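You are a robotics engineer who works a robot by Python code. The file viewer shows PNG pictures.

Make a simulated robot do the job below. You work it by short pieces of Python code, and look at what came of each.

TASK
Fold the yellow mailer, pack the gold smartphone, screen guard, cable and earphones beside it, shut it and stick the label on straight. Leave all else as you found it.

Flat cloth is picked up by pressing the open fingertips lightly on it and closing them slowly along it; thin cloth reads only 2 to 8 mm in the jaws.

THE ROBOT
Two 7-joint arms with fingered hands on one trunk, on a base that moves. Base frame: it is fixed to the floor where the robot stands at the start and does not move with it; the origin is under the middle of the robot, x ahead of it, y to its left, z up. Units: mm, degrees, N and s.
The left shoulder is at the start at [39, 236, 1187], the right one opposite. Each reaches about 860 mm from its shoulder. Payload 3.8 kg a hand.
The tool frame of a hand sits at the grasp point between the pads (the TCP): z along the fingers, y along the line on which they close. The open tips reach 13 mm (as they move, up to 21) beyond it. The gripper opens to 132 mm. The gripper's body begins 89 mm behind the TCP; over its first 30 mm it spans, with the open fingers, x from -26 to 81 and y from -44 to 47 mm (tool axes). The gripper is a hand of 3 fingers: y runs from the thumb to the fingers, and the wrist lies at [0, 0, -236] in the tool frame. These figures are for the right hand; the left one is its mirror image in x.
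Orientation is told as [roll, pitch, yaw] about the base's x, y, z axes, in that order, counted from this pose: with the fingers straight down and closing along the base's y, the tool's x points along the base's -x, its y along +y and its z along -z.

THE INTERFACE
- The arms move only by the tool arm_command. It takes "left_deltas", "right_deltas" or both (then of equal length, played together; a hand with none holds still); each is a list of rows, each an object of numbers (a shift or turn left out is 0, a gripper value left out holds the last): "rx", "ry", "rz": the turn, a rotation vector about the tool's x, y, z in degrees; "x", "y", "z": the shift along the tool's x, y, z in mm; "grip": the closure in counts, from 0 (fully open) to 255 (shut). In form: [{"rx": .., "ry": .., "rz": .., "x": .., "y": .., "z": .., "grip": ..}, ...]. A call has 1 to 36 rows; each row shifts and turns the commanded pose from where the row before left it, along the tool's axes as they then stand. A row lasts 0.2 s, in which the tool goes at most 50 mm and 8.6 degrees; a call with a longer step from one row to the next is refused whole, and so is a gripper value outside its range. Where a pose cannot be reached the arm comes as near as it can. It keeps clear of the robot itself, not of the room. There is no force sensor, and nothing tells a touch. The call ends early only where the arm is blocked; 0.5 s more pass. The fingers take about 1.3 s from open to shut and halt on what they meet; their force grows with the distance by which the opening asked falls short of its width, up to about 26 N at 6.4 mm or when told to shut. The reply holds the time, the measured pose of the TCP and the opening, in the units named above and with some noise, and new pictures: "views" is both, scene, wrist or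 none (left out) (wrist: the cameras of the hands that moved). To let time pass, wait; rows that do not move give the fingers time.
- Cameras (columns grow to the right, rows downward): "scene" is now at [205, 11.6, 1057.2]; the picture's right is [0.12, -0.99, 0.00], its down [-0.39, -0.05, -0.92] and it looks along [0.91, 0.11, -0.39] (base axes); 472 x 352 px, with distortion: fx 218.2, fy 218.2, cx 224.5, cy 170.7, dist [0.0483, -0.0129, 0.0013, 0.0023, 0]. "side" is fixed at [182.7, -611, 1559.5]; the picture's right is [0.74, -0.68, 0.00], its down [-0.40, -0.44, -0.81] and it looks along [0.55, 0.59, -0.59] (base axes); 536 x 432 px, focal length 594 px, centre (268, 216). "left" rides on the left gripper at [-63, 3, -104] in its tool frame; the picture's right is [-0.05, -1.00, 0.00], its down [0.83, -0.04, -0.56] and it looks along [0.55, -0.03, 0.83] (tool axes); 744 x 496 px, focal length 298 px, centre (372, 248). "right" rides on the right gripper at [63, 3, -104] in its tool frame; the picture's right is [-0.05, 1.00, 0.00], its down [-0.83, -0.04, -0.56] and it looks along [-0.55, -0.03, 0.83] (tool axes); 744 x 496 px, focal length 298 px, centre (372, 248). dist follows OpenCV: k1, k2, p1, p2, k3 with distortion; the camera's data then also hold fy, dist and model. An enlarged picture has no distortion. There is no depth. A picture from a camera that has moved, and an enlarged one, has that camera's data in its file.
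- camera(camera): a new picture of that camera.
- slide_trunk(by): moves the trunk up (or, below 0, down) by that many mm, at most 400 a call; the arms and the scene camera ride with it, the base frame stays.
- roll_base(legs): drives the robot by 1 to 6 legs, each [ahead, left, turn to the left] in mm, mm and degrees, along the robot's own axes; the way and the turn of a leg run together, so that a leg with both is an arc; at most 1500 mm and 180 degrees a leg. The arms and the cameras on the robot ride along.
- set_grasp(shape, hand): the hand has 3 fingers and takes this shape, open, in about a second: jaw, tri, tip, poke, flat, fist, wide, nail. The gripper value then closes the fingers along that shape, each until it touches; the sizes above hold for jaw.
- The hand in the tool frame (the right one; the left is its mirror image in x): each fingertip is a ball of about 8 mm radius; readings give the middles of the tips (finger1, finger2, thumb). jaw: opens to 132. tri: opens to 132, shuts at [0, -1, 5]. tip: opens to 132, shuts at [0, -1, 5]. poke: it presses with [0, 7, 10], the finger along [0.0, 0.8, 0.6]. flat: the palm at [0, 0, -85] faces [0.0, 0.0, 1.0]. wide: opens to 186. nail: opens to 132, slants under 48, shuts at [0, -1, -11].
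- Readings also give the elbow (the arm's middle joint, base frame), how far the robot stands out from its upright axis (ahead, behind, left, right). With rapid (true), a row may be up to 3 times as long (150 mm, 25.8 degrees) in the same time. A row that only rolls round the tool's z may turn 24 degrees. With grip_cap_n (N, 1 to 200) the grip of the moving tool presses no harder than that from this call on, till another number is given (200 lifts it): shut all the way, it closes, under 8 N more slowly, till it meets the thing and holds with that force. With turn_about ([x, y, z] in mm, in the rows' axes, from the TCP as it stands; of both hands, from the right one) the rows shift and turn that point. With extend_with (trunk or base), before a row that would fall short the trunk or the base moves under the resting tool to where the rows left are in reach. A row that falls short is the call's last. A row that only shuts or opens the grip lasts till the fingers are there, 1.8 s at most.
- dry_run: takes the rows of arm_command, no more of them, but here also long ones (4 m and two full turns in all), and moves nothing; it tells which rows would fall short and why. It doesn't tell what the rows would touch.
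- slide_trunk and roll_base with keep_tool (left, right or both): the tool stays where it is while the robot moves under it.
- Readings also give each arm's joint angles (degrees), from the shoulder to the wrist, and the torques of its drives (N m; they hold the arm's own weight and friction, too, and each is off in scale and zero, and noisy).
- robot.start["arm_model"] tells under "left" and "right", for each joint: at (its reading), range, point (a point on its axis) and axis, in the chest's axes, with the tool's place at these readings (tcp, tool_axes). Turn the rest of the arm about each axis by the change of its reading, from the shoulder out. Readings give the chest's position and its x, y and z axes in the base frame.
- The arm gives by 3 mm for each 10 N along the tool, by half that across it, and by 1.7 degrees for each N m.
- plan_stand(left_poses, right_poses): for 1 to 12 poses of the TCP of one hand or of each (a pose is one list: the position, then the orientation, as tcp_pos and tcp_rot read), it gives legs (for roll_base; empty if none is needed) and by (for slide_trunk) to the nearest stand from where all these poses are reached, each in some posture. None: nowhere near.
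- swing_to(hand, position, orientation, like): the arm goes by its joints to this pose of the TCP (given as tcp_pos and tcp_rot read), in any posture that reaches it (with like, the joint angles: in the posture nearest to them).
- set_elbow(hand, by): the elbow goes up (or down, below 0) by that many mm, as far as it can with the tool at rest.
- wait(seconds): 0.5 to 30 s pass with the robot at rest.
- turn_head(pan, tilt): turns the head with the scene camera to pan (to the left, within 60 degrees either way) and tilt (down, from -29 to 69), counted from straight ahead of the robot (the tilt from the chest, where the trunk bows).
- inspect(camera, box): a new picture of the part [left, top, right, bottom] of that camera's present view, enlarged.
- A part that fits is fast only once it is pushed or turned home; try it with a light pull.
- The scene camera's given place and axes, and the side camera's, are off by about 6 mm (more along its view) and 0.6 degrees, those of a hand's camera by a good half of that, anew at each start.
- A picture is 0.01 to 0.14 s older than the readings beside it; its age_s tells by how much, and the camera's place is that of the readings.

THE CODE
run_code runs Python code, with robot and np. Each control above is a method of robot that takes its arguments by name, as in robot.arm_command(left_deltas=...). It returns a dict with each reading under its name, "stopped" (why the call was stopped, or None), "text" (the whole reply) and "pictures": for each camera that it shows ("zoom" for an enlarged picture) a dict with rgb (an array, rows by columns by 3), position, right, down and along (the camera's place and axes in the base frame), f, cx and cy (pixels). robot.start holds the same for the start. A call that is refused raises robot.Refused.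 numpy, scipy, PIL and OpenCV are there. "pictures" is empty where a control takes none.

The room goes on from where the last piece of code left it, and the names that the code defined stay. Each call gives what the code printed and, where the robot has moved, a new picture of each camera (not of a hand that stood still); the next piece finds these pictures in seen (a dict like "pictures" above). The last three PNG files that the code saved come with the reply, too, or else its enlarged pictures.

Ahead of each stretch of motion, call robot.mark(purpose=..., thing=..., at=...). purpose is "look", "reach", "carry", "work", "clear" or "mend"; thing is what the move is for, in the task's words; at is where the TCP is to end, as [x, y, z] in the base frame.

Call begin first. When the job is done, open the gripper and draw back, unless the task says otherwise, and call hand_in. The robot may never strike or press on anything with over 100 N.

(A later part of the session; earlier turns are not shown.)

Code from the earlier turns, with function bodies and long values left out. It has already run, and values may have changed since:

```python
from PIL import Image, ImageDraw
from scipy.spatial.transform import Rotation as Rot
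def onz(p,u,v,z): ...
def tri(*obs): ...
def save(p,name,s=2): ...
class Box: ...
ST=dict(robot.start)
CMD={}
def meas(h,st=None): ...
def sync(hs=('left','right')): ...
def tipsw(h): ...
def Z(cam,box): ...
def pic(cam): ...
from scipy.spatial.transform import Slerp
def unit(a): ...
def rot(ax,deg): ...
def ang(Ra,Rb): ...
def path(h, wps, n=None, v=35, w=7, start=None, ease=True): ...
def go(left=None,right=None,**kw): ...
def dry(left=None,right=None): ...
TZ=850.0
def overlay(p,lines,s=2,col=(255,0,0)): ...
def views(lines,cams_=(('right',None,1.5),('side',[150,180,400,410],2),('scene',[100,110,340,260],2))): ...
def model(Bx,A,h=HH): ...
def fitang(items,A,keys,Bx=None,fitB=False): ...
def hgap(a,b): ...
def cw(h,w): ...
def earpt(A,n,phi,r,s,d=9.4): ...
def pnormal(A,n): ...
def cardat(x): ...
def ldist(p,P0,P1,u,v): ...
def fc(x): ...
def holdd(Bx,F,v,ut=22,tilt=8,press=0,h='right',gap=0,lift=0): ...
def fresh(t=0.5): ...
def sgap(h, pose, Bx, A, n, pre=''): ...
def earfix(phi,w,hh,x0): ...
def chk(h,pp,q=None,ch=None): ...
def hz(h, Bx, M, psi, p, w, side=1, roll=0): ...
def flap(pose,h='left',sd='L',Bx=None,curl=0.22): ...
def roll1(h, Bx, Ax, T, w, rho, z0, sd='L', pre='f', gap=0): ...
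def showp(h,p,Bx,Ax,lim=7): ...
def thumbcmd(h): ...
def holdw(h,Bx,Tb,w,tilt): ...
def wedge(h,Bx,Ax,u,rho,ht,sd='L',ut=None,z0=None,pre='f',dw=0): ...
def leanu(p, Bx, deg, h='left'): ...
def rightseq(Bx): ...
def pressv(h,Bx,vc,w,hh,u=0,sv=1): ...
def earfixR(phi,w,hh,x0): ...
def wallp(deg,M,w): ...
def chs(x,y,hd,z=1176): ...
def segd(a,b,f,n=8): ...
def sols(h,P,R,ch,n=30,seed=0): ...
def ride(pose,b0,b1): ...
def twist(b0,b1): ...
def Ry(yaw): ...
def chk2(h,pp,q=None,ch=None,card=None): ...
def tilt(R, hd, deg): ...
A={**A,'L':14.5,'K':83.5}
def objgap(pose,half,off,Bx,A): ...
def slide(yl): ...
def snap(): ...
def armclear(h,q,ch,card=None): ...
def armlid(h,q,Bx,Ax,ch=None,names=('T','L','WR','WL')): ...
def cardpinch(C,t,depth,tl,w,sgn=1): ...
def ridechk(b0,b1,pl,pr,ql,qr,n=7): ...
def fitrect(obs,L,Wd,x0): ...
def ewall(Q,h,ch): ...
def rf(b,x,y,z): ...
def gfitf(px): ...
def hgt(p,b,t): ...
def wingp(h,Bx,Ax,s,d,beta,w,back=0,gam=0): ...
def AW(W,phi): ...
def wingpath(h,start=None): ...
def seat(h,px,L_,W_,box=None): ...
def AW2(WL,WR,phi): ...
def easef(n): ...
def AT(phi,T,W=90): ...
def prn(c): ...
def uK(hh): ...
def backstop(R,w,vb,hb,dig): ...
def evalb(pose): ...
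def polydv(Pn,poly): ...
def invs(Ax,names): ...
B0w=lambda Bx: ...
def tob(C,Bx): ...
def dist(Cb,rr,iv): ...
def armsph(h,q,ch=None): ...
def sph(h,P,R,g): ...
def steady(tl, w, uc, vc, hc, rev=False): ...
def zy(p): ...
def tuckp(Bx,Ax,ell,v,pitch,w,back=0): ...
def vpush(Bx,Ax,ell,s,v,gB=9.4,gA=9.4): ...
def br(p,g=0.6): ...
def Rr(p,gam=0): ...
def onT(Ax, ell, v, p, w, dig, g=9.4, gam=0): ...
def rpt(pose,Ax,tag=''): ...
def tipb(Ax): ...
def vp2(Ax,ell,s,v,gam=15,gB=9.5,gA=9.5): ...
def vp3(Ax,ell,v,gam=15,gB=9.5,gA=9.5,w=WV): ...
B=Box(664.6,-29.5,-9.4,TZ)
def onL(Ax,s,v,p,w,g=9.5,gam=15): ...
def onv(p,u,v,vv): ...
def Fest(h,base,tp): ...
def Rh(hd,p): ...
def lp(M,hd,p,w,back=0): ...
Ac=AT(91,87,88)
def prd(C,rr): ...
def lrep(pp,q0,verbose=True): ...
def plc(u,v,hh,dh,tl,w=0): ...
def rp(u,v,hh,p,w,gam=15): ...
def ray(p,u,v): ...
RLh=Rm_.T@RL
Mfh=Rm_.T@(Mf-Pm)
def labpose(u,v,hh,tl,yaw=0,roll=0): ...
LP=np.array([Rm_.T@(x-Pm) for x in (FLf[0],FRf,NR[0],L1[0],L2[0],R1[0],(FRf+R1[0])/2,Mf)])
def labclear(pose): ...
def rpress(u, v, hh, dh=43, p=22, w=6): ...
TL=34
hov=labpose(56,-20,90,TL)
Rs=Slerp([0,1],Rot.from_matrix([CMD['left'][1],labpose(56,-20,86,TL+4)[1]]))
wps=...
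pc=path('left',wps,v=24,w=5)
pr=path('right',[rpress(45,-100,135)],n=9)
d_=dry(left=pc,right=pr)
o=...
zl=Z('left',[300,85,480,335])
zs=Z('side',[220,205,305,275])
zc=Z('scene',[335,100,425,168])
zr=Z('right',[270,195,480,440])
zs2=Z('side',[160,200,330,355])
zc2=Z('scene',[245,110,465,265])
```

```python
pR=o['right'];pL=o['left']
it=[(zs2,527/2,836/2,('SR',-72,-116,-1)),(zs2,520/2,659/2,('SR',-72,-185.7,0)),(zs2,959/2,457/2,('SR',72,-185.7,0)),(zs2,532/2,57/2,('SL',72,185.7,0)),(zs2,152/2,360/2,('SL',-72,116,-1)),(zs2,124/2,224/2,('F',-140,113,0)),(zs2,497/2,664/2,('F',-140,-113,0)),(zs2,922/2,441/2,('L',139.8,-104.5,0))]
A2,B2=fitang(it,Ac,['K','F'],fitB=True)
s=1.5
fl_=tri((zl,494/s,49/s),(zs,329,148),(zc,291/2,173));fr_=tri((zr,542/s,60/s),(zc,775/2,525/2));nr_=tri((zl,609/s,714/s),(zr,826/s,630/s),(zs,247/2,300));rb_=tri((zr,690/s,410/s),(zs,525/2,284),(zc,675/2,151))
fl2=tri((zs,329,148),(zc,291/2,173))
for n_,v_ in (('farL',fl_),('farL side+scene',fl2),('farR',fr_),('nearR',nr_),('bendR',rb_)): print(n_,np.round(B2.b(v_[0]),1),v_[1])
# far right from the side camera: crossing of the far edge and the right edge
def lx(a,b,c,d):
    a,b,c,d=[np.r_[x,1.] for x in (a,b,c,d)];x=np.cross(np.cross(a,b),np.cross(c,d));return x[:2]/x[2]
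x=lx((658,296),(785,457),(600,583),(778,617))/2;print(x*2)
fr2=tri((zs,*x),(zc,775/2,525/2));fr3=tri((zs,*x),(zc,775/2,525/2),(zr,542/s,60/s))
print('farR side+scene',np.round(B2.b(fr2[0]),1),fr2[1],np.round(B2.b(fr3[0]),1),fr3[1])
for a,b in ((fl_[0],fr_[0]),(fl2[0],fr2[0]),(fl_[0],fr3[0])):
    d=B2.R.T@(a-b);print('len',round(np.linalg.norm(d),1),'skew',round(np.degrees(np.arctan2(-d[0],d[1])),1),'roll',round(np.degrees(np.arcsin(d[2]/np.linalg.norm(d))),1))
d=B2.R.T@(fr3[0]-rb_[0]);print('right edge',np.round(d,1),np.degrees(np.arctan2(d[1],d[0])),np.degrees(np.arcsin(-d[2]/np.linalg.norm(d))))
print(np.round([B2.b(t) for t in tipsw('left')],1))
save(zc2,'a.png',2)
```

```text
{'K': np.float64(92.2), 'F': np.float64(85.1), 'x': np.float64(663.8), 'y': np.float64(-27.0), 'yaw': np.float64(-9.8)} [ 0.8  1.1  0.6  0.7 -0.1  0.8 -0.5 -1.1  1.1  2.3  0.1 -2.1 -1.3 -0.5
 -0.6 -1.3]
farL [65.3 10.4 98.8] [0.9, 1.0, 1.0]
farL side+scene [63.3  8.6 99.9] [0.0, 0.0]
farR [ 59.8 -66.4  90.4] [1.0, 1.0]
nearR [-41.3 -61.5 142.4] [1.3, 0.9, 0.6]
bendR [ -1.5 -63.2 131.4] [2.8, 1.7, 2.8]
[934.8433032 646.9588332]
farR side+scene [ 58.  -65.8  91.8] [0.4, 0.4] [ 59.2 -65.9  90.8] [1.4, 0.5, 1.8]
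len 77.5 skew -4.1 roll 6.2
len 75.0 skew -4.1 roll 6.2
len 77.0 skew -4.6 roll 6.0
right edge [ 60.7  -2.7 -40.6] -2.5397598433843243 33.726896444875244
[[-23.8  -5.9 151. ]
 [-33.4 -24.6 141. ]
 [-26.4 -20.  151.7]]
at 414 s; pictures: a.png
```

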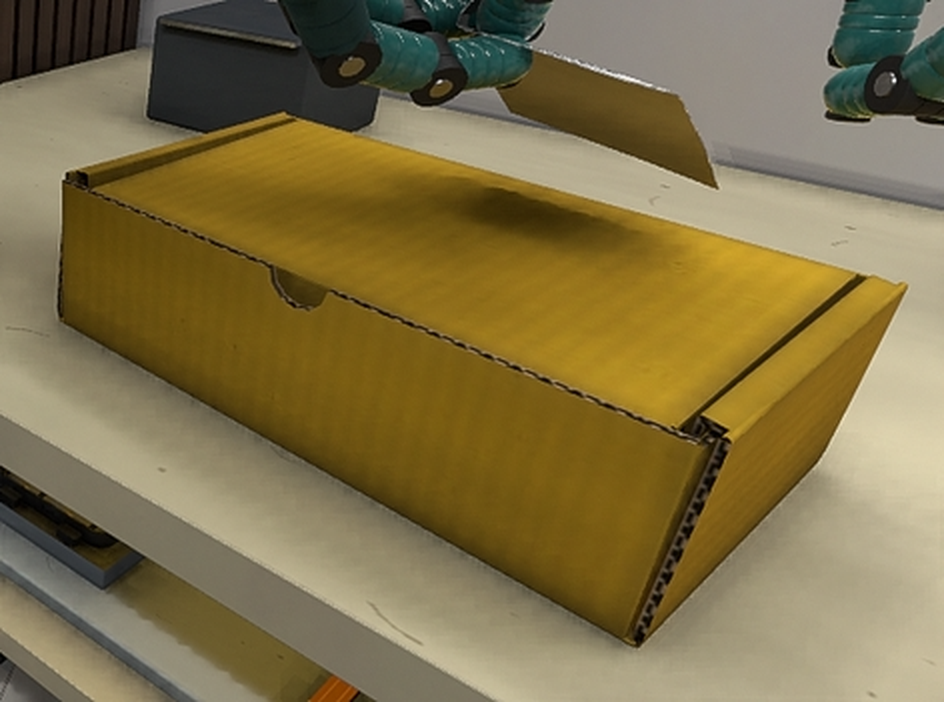

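```python
B=Box(663.8,-27.0,-9.8,TZ);A['K']=91.5;A['F']=85;Ac=AT(91,87,88);IVc=invs(Ac,('L','F','SL','S1L','K','SR'))
def setlab(fl,fr,tilt_,extra=0):
    global RLh,Mfh
    Pm,Rm_=meas('left');e2=unit(fl-fr)
    e1=B.R@np.array([np.cos(np.radians(tilt_)),0,-np.sin(np.radians(tilt_))]);e1=unit(e1-e2*(e1@e2));n_=np.cross(e1,e2)
    RL=np.stack([e1,e2,n_],1)@rot([0,0,1],-extra);RLh=Rm_.T@RL;Mfh=Rm_.T@((fl+fr)/2-Pm)
setlab((fl_[0]+fl2[0])/2,fr3[0],34,0.5)
sync(('left',))
h2=labpose(55,-20,78,34)
print(np.round(B.b(h2[0]),1),round(ang(h2[1],CMD['left'][1]),1))
pc=path('left',[h2],n=4)
lowp=(B.w([-41,-13,102]),h2[1],255)
lrep(pc+[lowp],np.array(ST['left_joint angles']),False)
d_=dry(left=pc+[lowp])
if 'every row is in reach' in d_['text']:
    r=go(left=pc)
    zs=Z('side',[220,212,305,282]);zc=Z('scene',[335,108,425,176]);zr=Z('right',[270,195,500,450]);zl=Z('left',[300,85,480,335])
    save(zs,'a.png',2);save(zr,'b.png',1.5);save(zc,'c.png',2)
```

```text
[-36.6 -10.4 132. ] 7.5
err 0.1 margin (11, 5) min [ 11  81 291 143  73 277] q [  56.   66.  -54.  132. -152.   68.   40.]
every row is in reach
left fingertips at the last pose, as now bent (base frame): [[628.0, -21.0, 951.0], [616.0, -41.0, 943.0], [624.0, -35.0, 954.0]]
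left tcp [625.1 -30.7 979.3] rpy [-47.2, -21.6, 56.1] err [-0.9  0.4 -2.7] rot err [-0.3  0.4 -0.2] w 1.8
   tips [[-11.7, 4.2, 3.4], [11.4, 3.4, 2.9], [-0.1, -3.6, 1.2]] q [58.8, 67.5, -51.3, 132.1, -146.3, 68.9, 37.9] elbow [339.8, 292.5, 1115.2] tq [11.1, 7.95, 7.88, 1.54, -0.59, -0.29, 0.18]
at 416 s; pictures: scene, left, side, a.png, b.png, c.png
```

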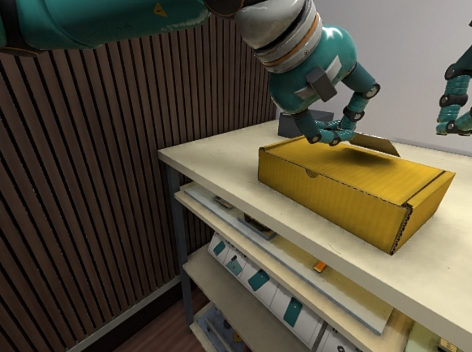

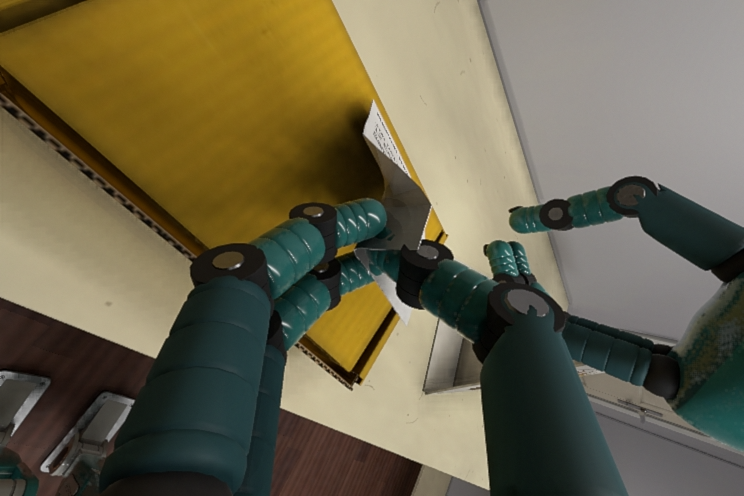

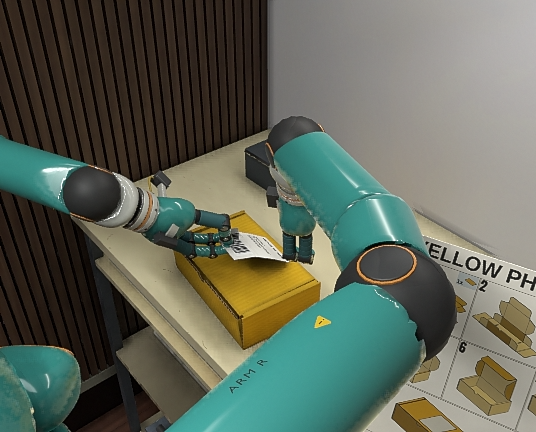

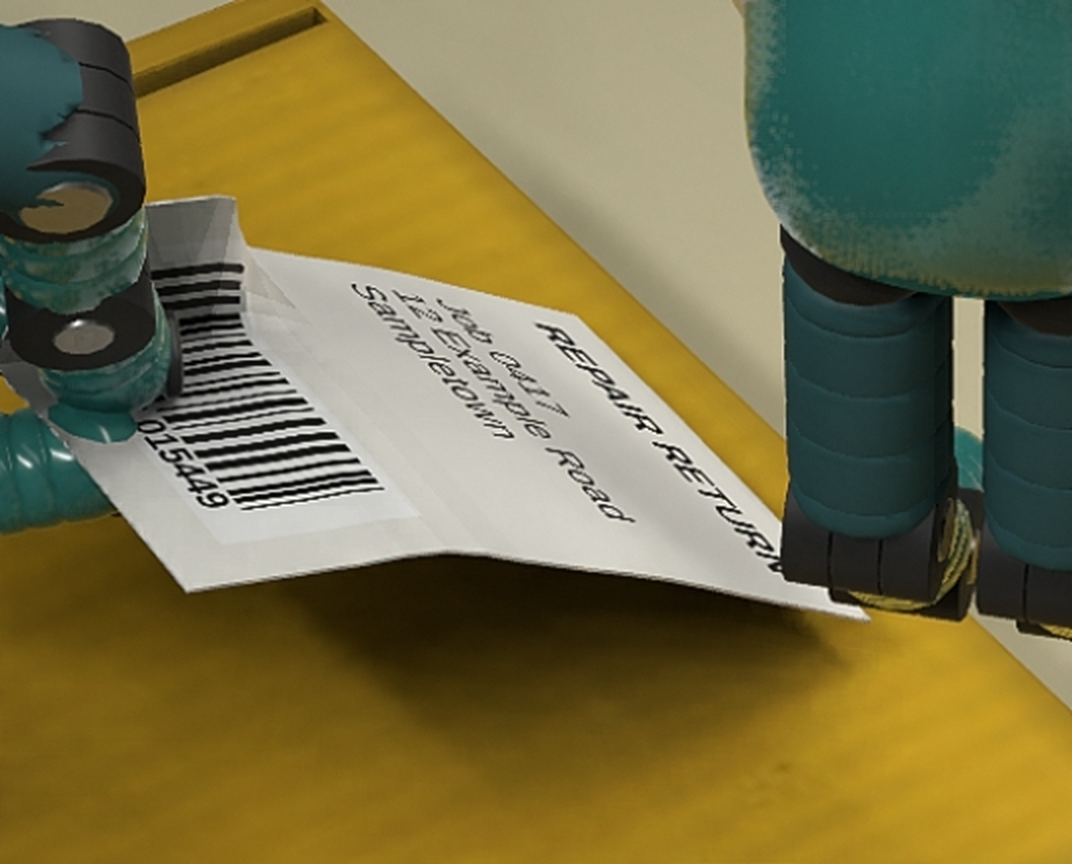

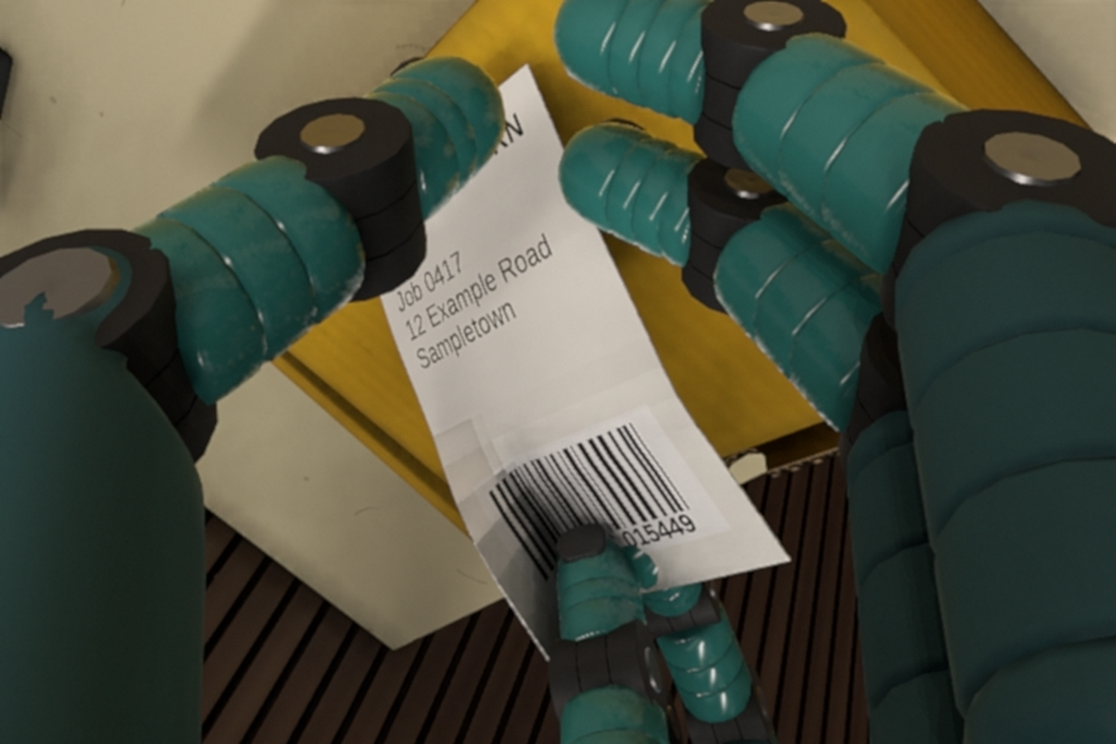

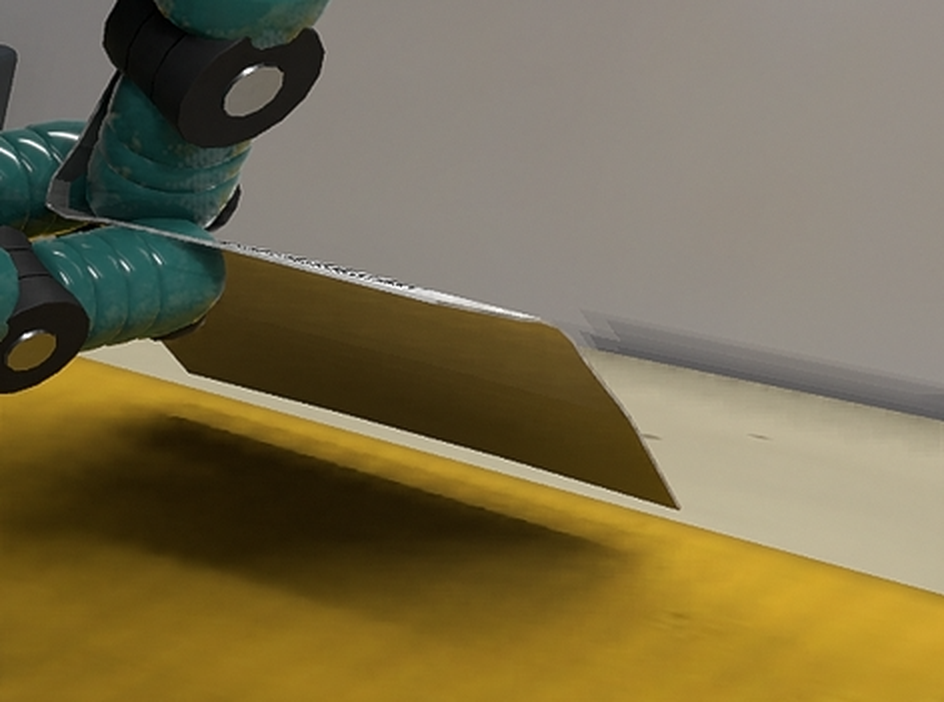

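```python
fl2=tri((zs,288,156.5),(zc,94,185.5));fr2=tri((zs,435,310),(zc,340,254.5))
print(np.round(B.b(fl2[0]),1),fl2[1],np.round(B.b(fr2[0]),1),fr2[1])
def pl_n(p,a,b): return unit(np.cross(ray(p,a[0]/2,a[1]/2)[1],ray(p,b[0]/2,b[1]/2)[1]))
dl=unit(np.cross(pl_n(zs,(335,15),(1070,708)),pl_n(zc,(85,360),(944,593))));dl*=np.sign(dl[1])
de=unit(fl2[0]-fr2[0])
for nm_,d in (('lid edge',dl),('label edge',de)):
    d=B.R.T@d;print(nm_,'skew',round(np.degrees(np.arctan2(-d[0],d[1])),2),'roll',round(np.degrees(np.arcsin(d[2])),2))
nr_=tri((zs,93.5,296),(zr,790/1.5,560/1.5));print(np.round(B.b(nr_[0]),1),nr_[1])
```

```text
[55.2 17.  79.7] [0.0, 0.0] [ 52.2 -59.4  80.1] [0.1, 0.1]
lid edge skew -0.03 roll -0.33
label edge skew -2.27 roll -0.27
[-47.4 -55.6 127.9] [0.5, 0.5]
at 416 s; pictures: none, as the robot has not moved
```

```python
sync(('left',))
P0,R0=CMD['left'];Mf=(fl2[0]+fr2[0])/2
Rz_=rot([0,0,1],2.2);R1=Rz_@R0;rel=Rz_@(P0-Mf)
w1=B.w([55,-20.5,76])+rel;w2=B.w([55,-20.5,70])+rel
b2=B.b(w2);print(np.round(b2,1))
w3=B.w([b2[0]-3.5,b2[1],110]);w4=B.w([b2[0]-5.5,b2[1],101])
pc=[((P0+w1)/2,rot([0,0,1],1.5)@R0,255),(w1,R1,255),((w1+w2)/2,R1,255),(w2,R1,255),(w3,R1,255),(w4,R1,255)]
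lrep(pc,np.array(ST['left_joint angles']),False)
d_=dry(left=pc)
if 'every row is in reach' in d_['text']:
    robot.mark(purpose='carry',thing='label',at=[float(a) for a in w4])
    r=go(left=pc)
    zs=Z('side',[215,218,300,288]);zc=Z('scene',[325,115,415,183]);zr=Z('right',[270,195,520,450])
    Image.fromarray(overlay(zs,[[B.w([a,b,71.3]) for a,b in ((55,17.7),(55,-58.7),(-57,-58.7),(-57,17.7),(55,17.7))]],2)).save('a.png');save(zr,'b.png',1.5);save(zc,'c.png',2)
```

```text
[-36.6 -13.1 119.4]
err 0.0 margin (11, 5) min [ 10  80 291 143  76 272] q [  56.   65.  -54.  132. -153.   71.   41.]
every row is in reach
left fingertips at the last pose, as now bent (base frame): [[628.0, -22.0, 953.0], [616.0, -41.0, 945.0], [624.0, -35.0, 956.0]]
left tcp [622.4 -32.7 953.1] rpy [-47.3, -21.7, 58.3] err [ 2.3 -0.   2.1] rot err [ 0.  -0.1 -0. ] w 0.0
   tips [[-11.7, 4.2, 3.4], [11.7, 3.2, 4.0], [0.2, -3.9, 1.8]] q [56.6, 64.9, -54.2, 131.9, -152.9, 70.6, 41.7] elbow [337.5, 290.0, 1096.0] tq [10.73, 8.11, 7.57, 2.02, -0.62, -0.23, 0.11]
at 417 s; pictures: scene, left, side, a.png, b.png, c.png
```

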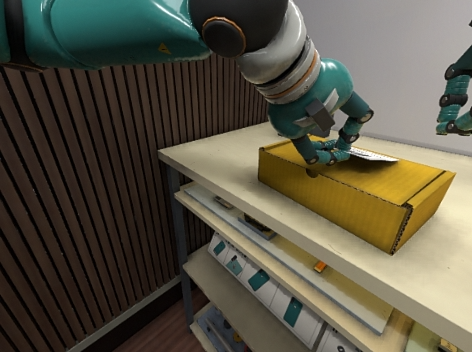

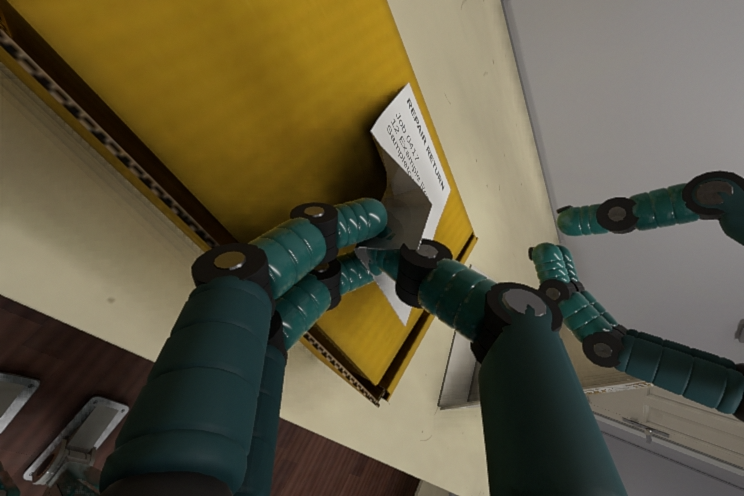

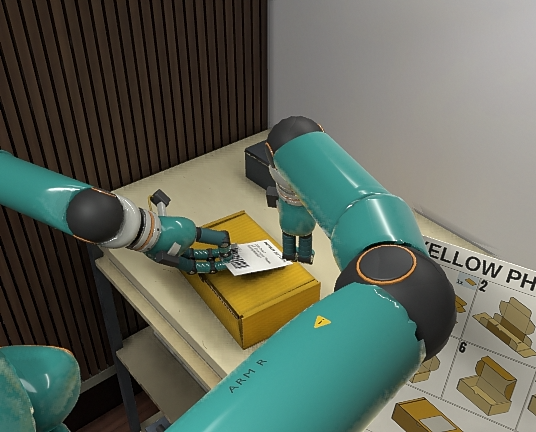

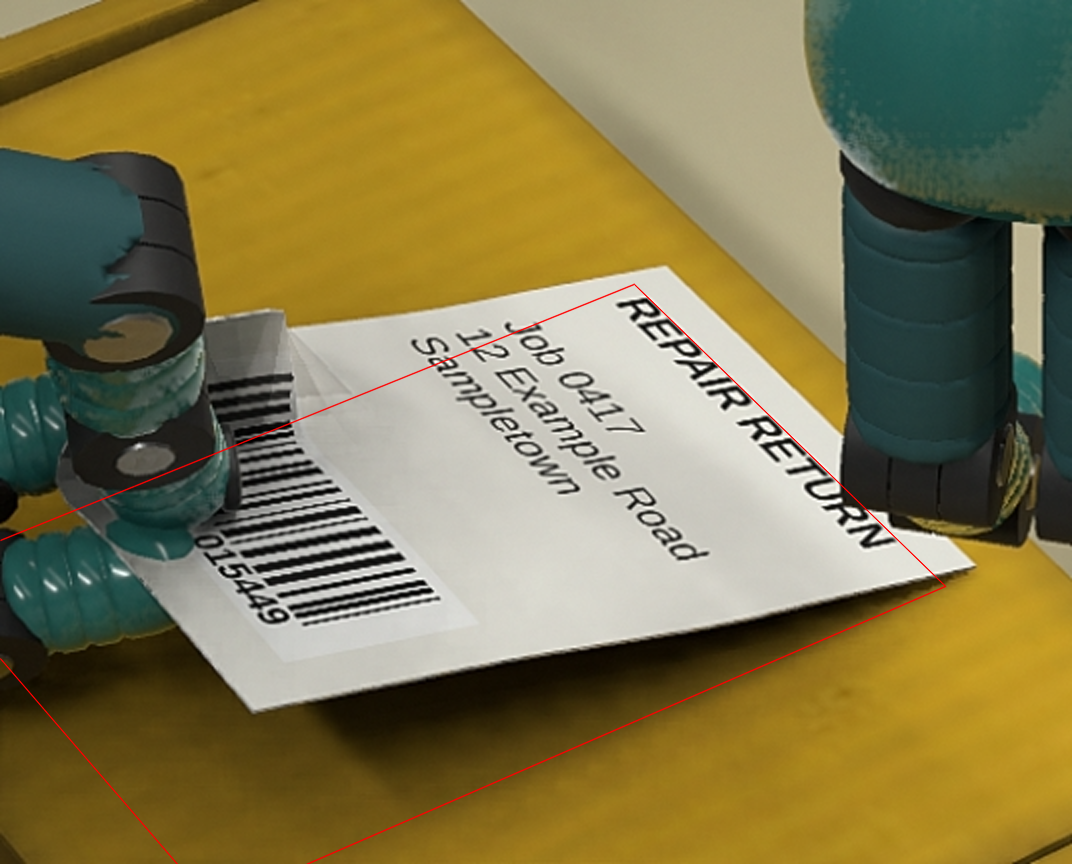

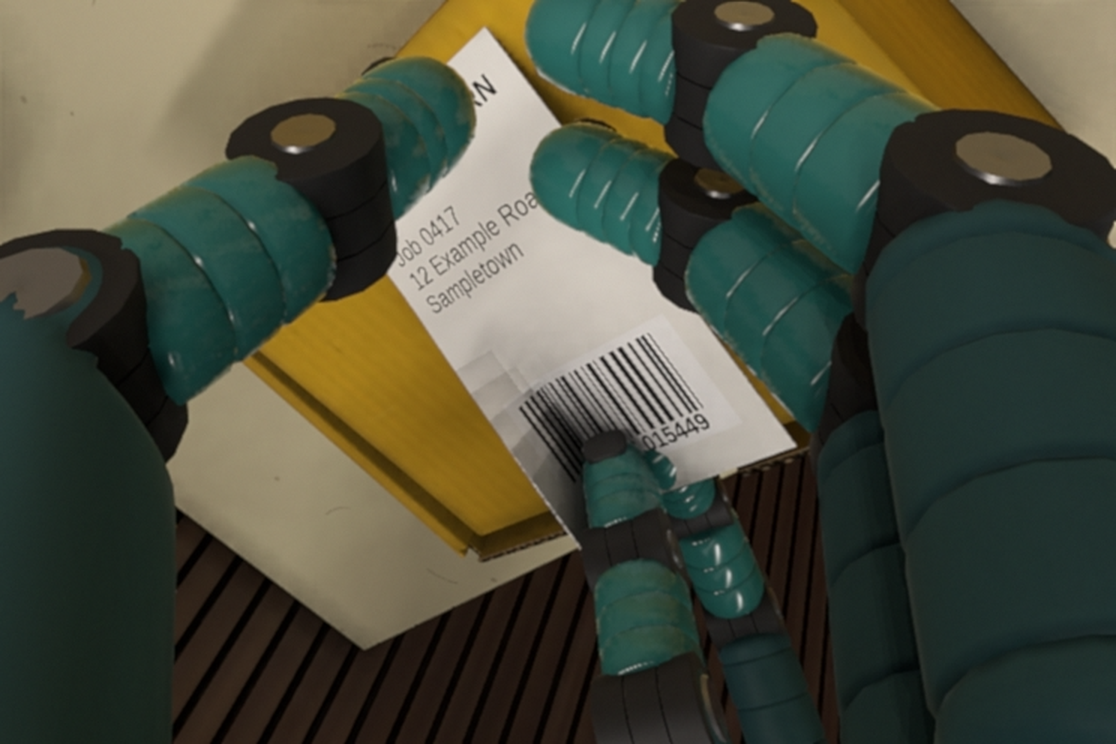

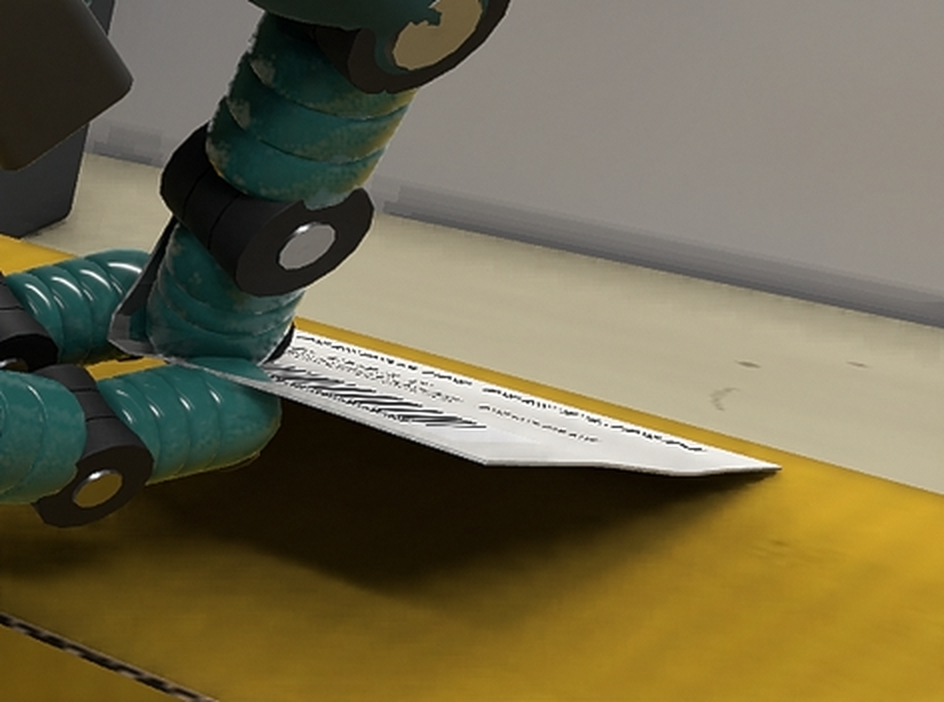

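```python
fl=B.b(onz(zs,667/2,133,TZ+71.5));fr=B.b(onz(zs,975/2,567/2,TZ+71.5));nr_=tri((zs,126,356),(zc,485/2,463/2),(zr,797/1.5,445/1.5))
nr=B.b(nr_[0]);print(np.round(fl,1),np.round(fr,1),np.round(nr,1),nr_[1])
sk=np.degrees(np.arctan2(-(fl-fr)[0],(fl-fr)[1]));sk2=np.degrees(np.arctan2((fr-nr)[1],(fr-nr)[0]));print('skew',sk,sk2)
if abs(sk)<1.5:
    sync(('right',))
    pr=path('right',[rpress(46,-50,112),rpress(45,-23,93),rpress(44,-21,84),rpress(44,-21,80)],v=18)
    print([hgap((*CMD['left'],255),p_) for p_ in pr])
    robot.mark(purpose='work',thing='press the far end of the label onto the lid',at=[float(a) for a in pr[-1][0]])
    r=go(right=pr)
    print(np.round([B.b(t) for t in tipsw('right')],1),Fest('right',[17.1,5.2,6.43,-1.85,-0.18,0.2,0.11],tipsw('right')[0]))
    zs=Z('side',[215,218,300,288]);zc=Z('scene',[325,115,415,183]);zr=Z('right',[250,120,600,450])
    save(zs,'a.png',2);save(zr,'b.png',1.5);save(zc,'c.png',2)
```

```text
[61.  18.5 71.5] [ 60.4 -57.8  71.5] [-49.3 -58.8  99.8] [0.8, 1.0, 1.5]
skew -0.4125895749864331 0.526826175265577
[78, 68, 56, 46, 37, 31, 27]
right tcp [711.2 -49.1 939.9] rpy [-21.8, -0.1, 123.5] err [0.1 1.2 1.4] rot err [-0.   0.2  0.3] w 7.5
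   tips [[12.0, 12.4, 5.0], [-12.1, 10.8, 4.9], [-0.5, -11.6, 4.1]] q [104.7, 9.3, -85.0, 48.2, 89.2, -62.5, -150.9] elbow [462.9, -336.4, 1196.8] tq [16.73, 4.64, 4.83, -1.36, -0.3, 0.28, 0.18]
[[ 51.7 -29.1  80.6]
 [ 36.2 -10.5  81.4]
 [ 59.1  -4.9  90.4]] [-0.  -0.   1.7]
at 419 s; pictures: scene, right, side, a.png, b.png, c.png
```

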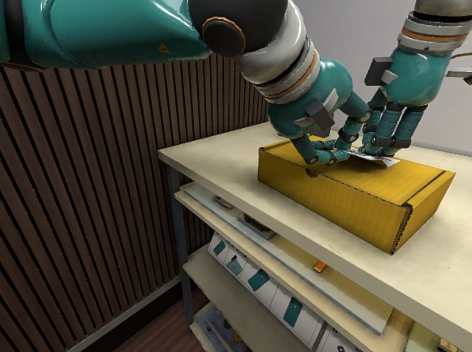

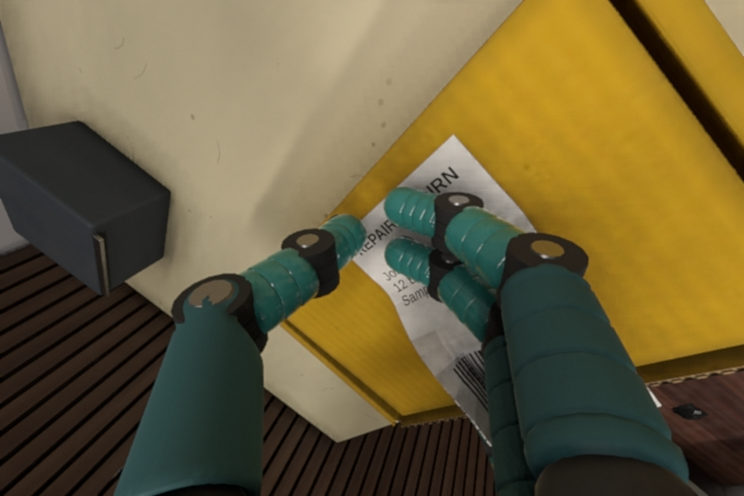

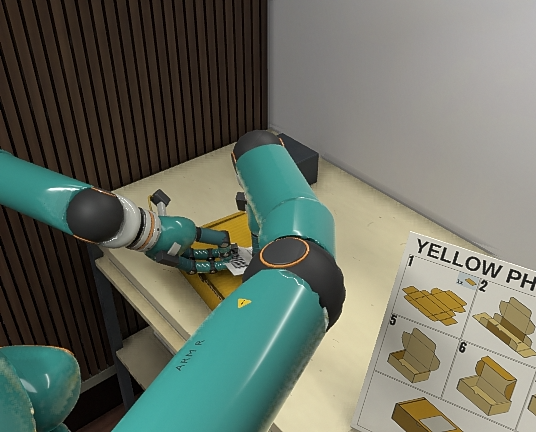

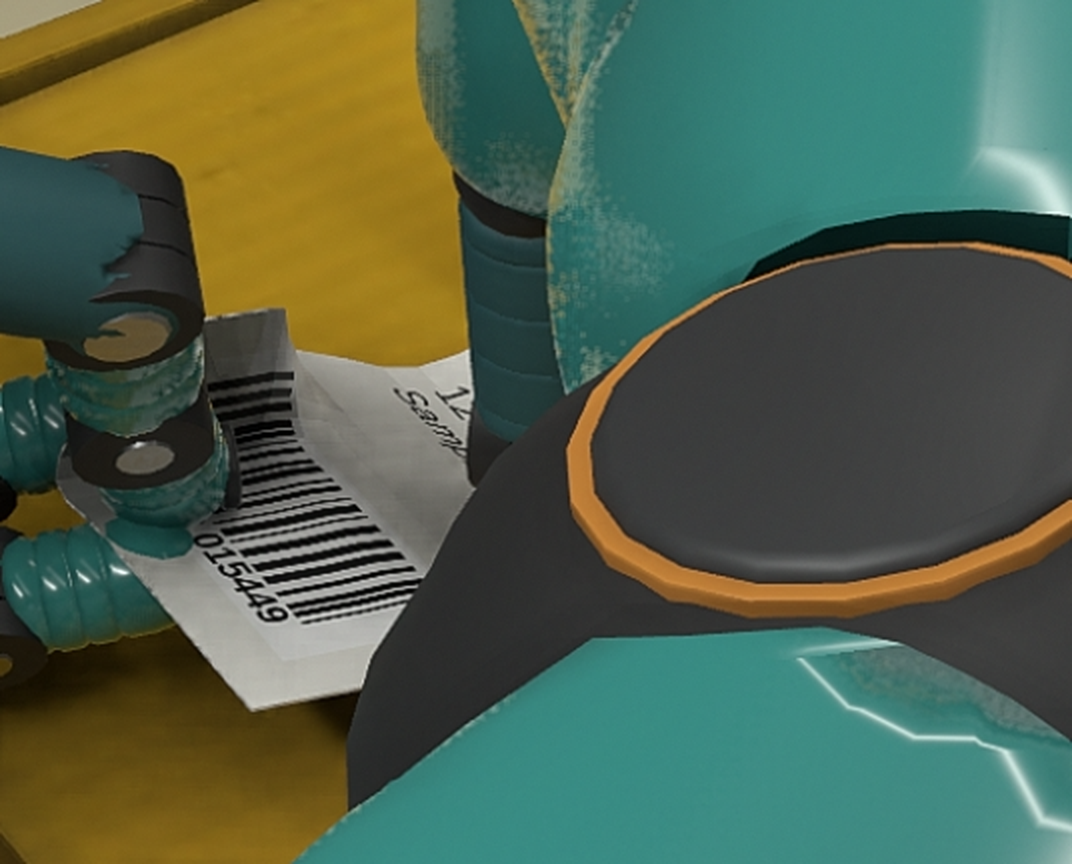

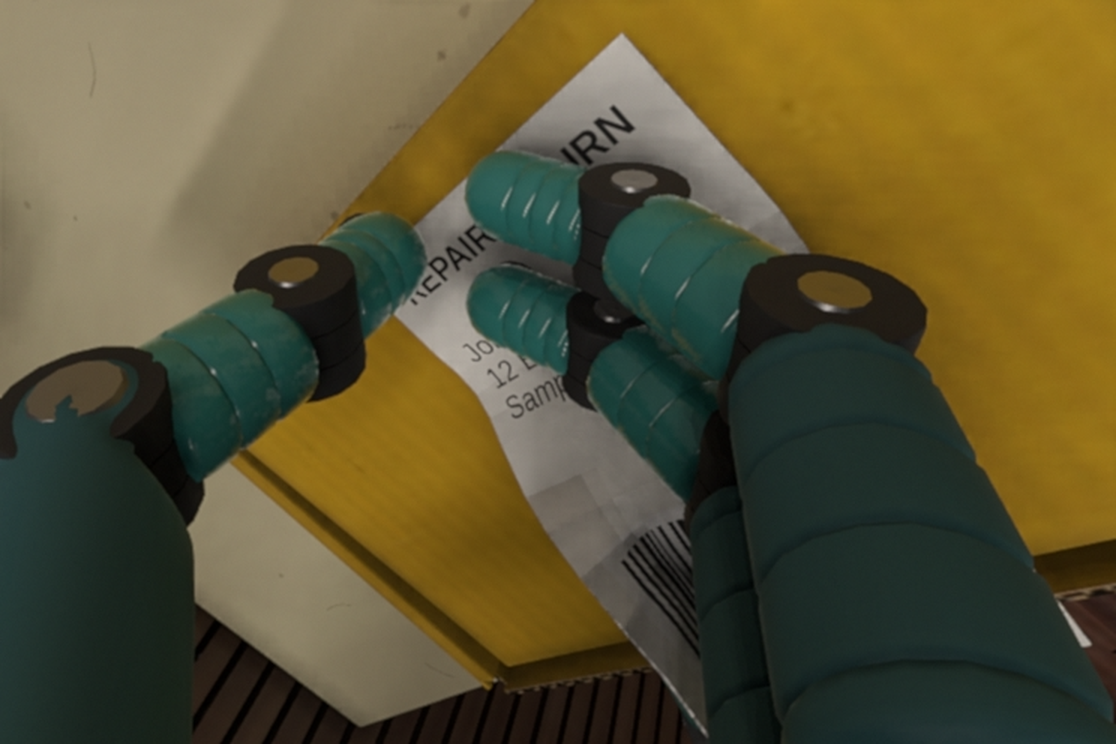

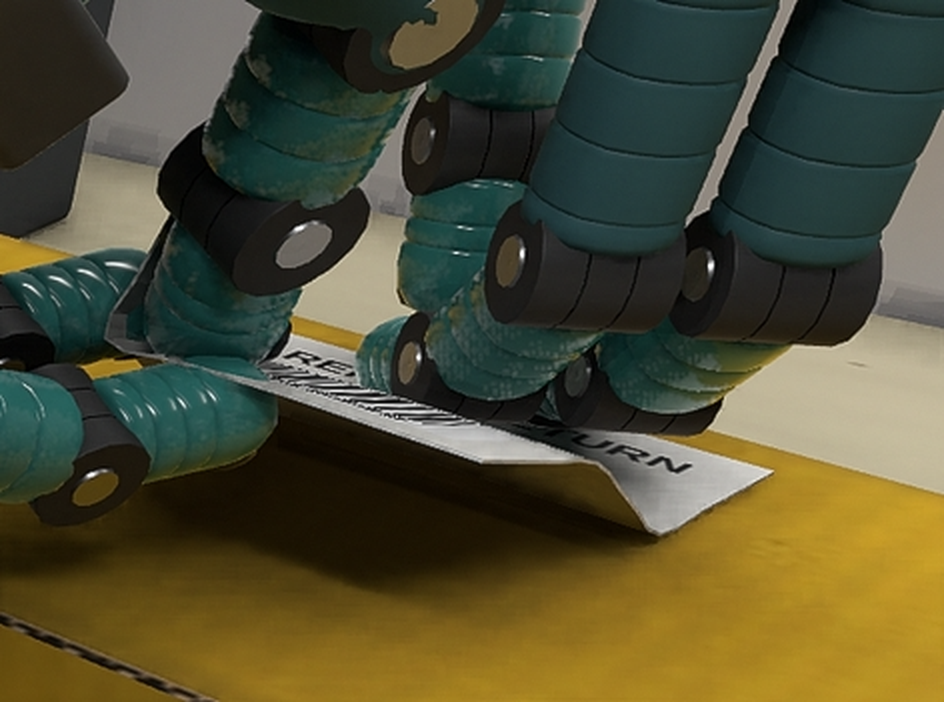

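```python
sync(('left',))
P0,R0=CMD['left'];g18=cw('left',18)
pl=[(P0+[0,0,1],R0,cw('left',9)),(P0+[0,0,2],R0,g18),(P0+[0,0,2],R0,g18)]
pl+=path('left',[(P0+B.R@np.array([-16,1,4.]),R0,g18),(P0+B.R@np.array([-32,8,12.]),R0,g18)],start=pl[-1],n=4)
lrep(pl,np.array(ST['left_joint angles']))
d_=dry(left=pl)
if 'every row is in reach' in d_['text']:
    robot.mark(purpose='clear',thing='label',at=[float(a) for a in pl[-1][0]])
    r=go(left=pl)
    zs=Z('side',[195,218,280,288]);zc=Z('scene',[305,115,415,195]);zl=pic('left')
    save(zs,'a.png',2);save(zl,'b.png',1.5);save(zc,'c.png',2)
```

```text
[622. -32. 954.] box,table,printer,arm-box,wall,head (10, 80, 292, 144, 78, 274) f2 tip
[622. -32. 955.] box,table,printer,arm-box,wall,head (8, 78, 292, 145, 78, 274) f2 tip
[622. -32. 955.] box,table,printer,arm-box,wall,head (8, 78, 292, 145, 78, 274) f2 tip
[615. -31. 956.] box,table,printer,arm-box,wall,head (9, 78, 299, 150, 75, 270) f2 tip
[606. -28. 957.] box,table,printer,arm-box,wall,head (11, 80, 306, 157, 71, 267) f2 tip
[598. -24. 961.] box,table,printer,arm-box,wall,head (14, 84, 312, 165, 66, 266) f2 tip
[592. -19. 965.] box,table,printer,arm-box,wall,head (19, 88, 315, 172, 61, 267) f2 tip
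err 0.0 margin (5, 4) min [  8  78 292 144  61 266] q [  55.   70.  -52.  139. -152.   72.   44.]
every row is in reach
left fingertips at the last pose, as now bent (base frame): [[597.0, -8.0, 965.0], [587.0, -28.0, 956.0], [594.0, -22.0, 967.0]]
left tcp [591.6 -18.5 963.9] rpy [-47.2, -21.7, 58.3] err [-0.7  0.5 -1.2] rot err [0.  0.1 0. ] w 19.7
   tips [[-12.4, 20.4, 6.2], [12.0, 17.1, 5.5], [0.2, -18.3, 4.4]] q [54.4, 69.6, -52.0, 138.7, -151.9, 72.1, 43.5] elbow [322.2, 306.4, 1112.5] tq [10.85, 7.76, 7.19, 2.61, -0.51, -0.4, 0.15]
at 422 s; pictures: scene, left, side, a.png, b.png, c.png
```

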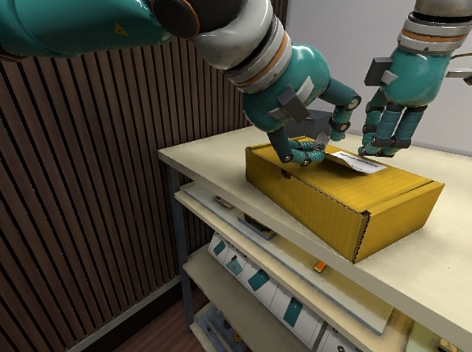

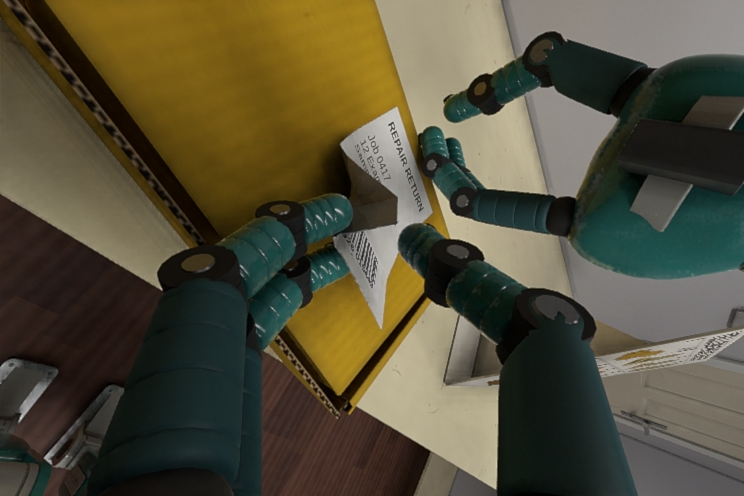

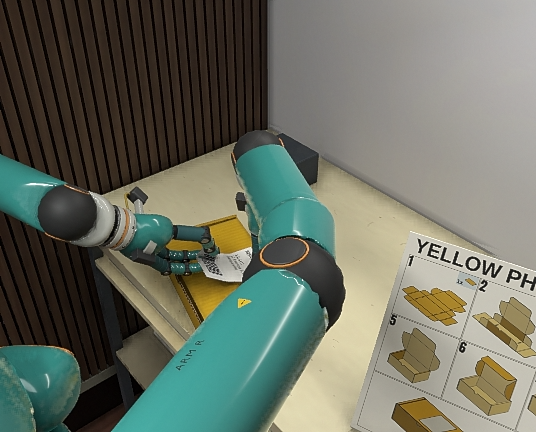

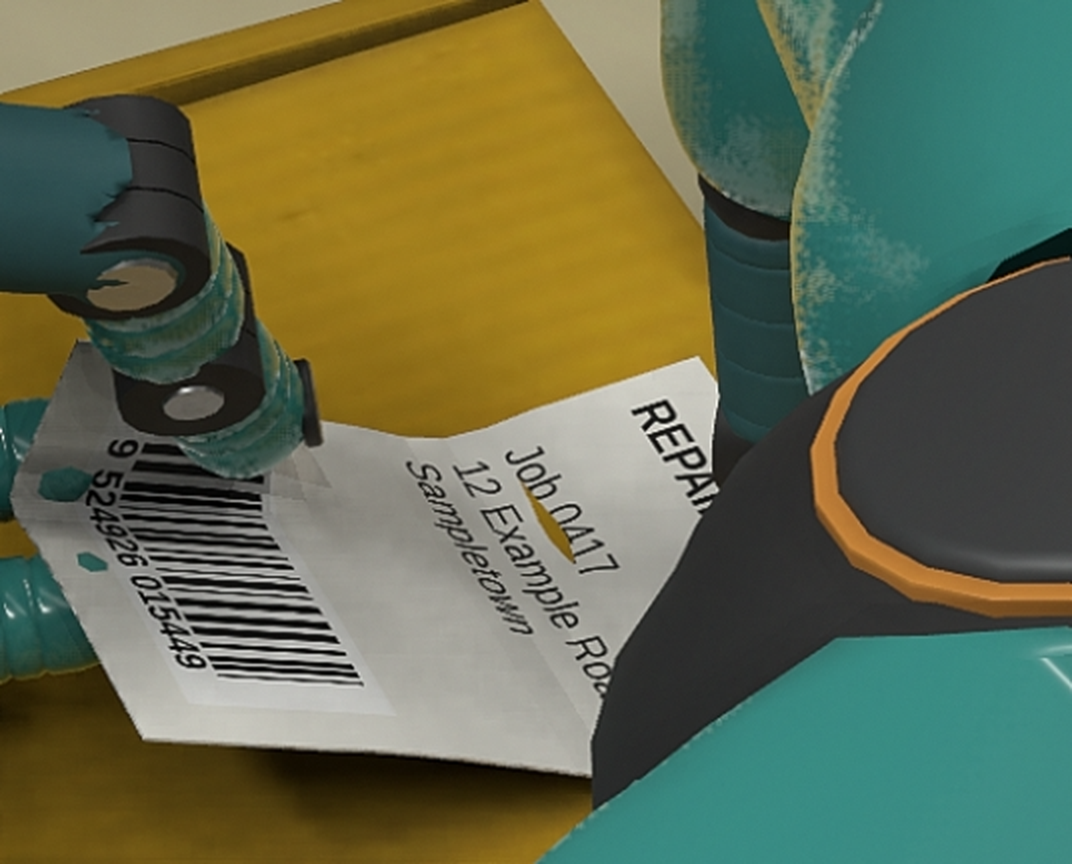

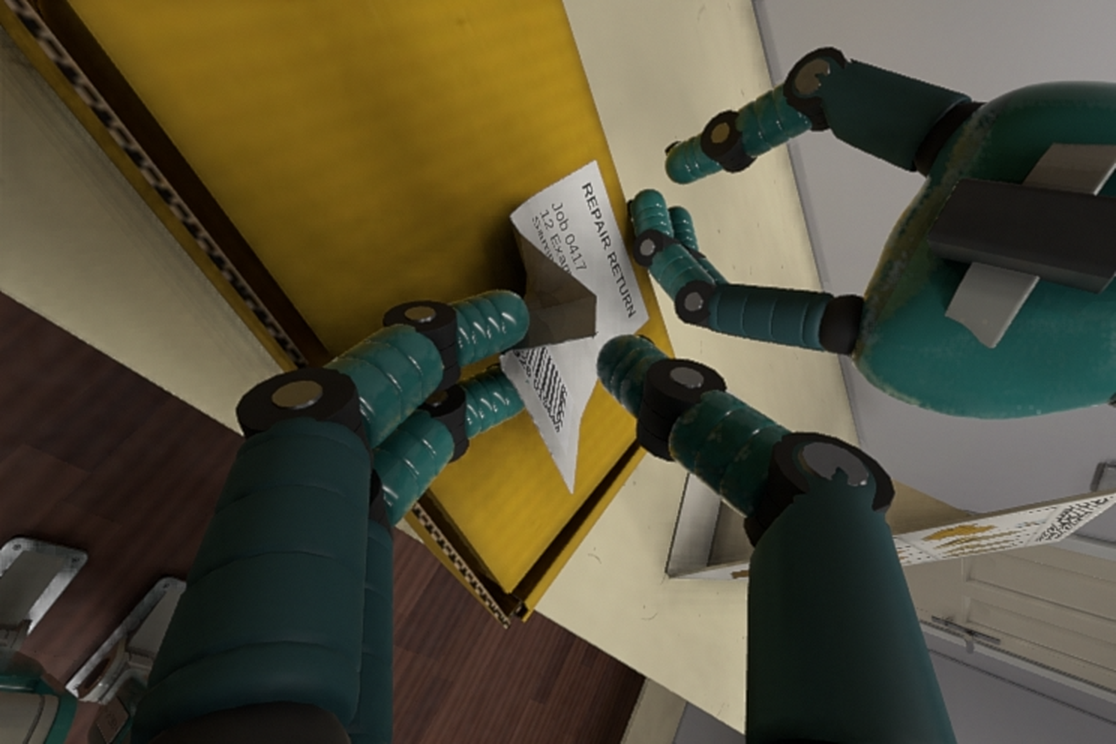

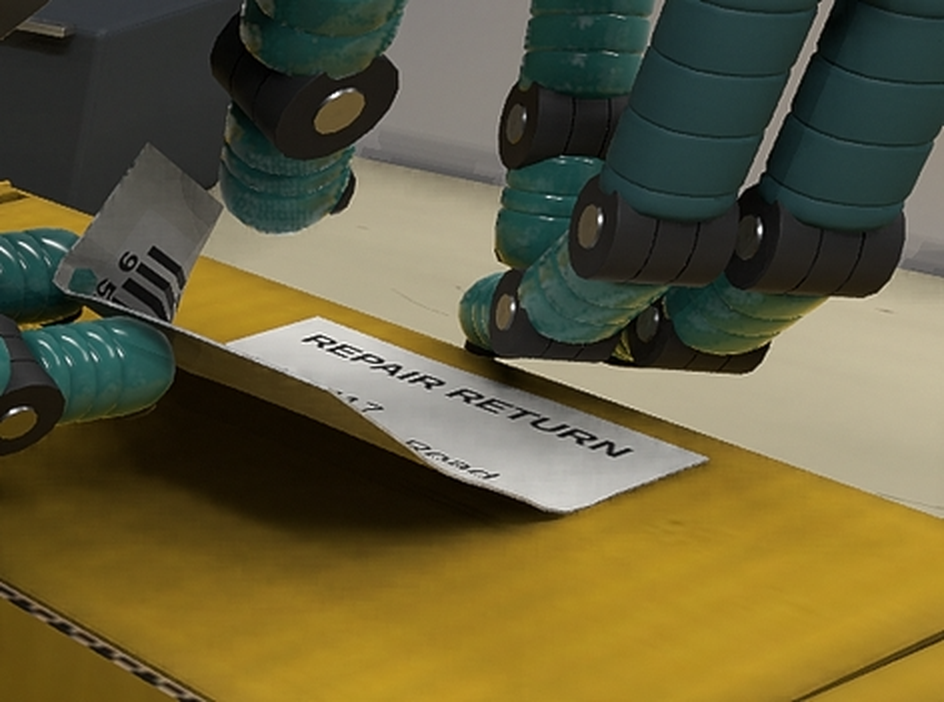

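```python
zc2=Z('scene',[235,115,455,275]);zs2=Z('side',[150,195,300,345]);pR=pic('right')
save(zc2,'a.png',2);save(zs2,'b.png',2);save(pR,'c.png',1.5)
```

```text
at 422 s; pictures: a.png, b.png, c.png
```

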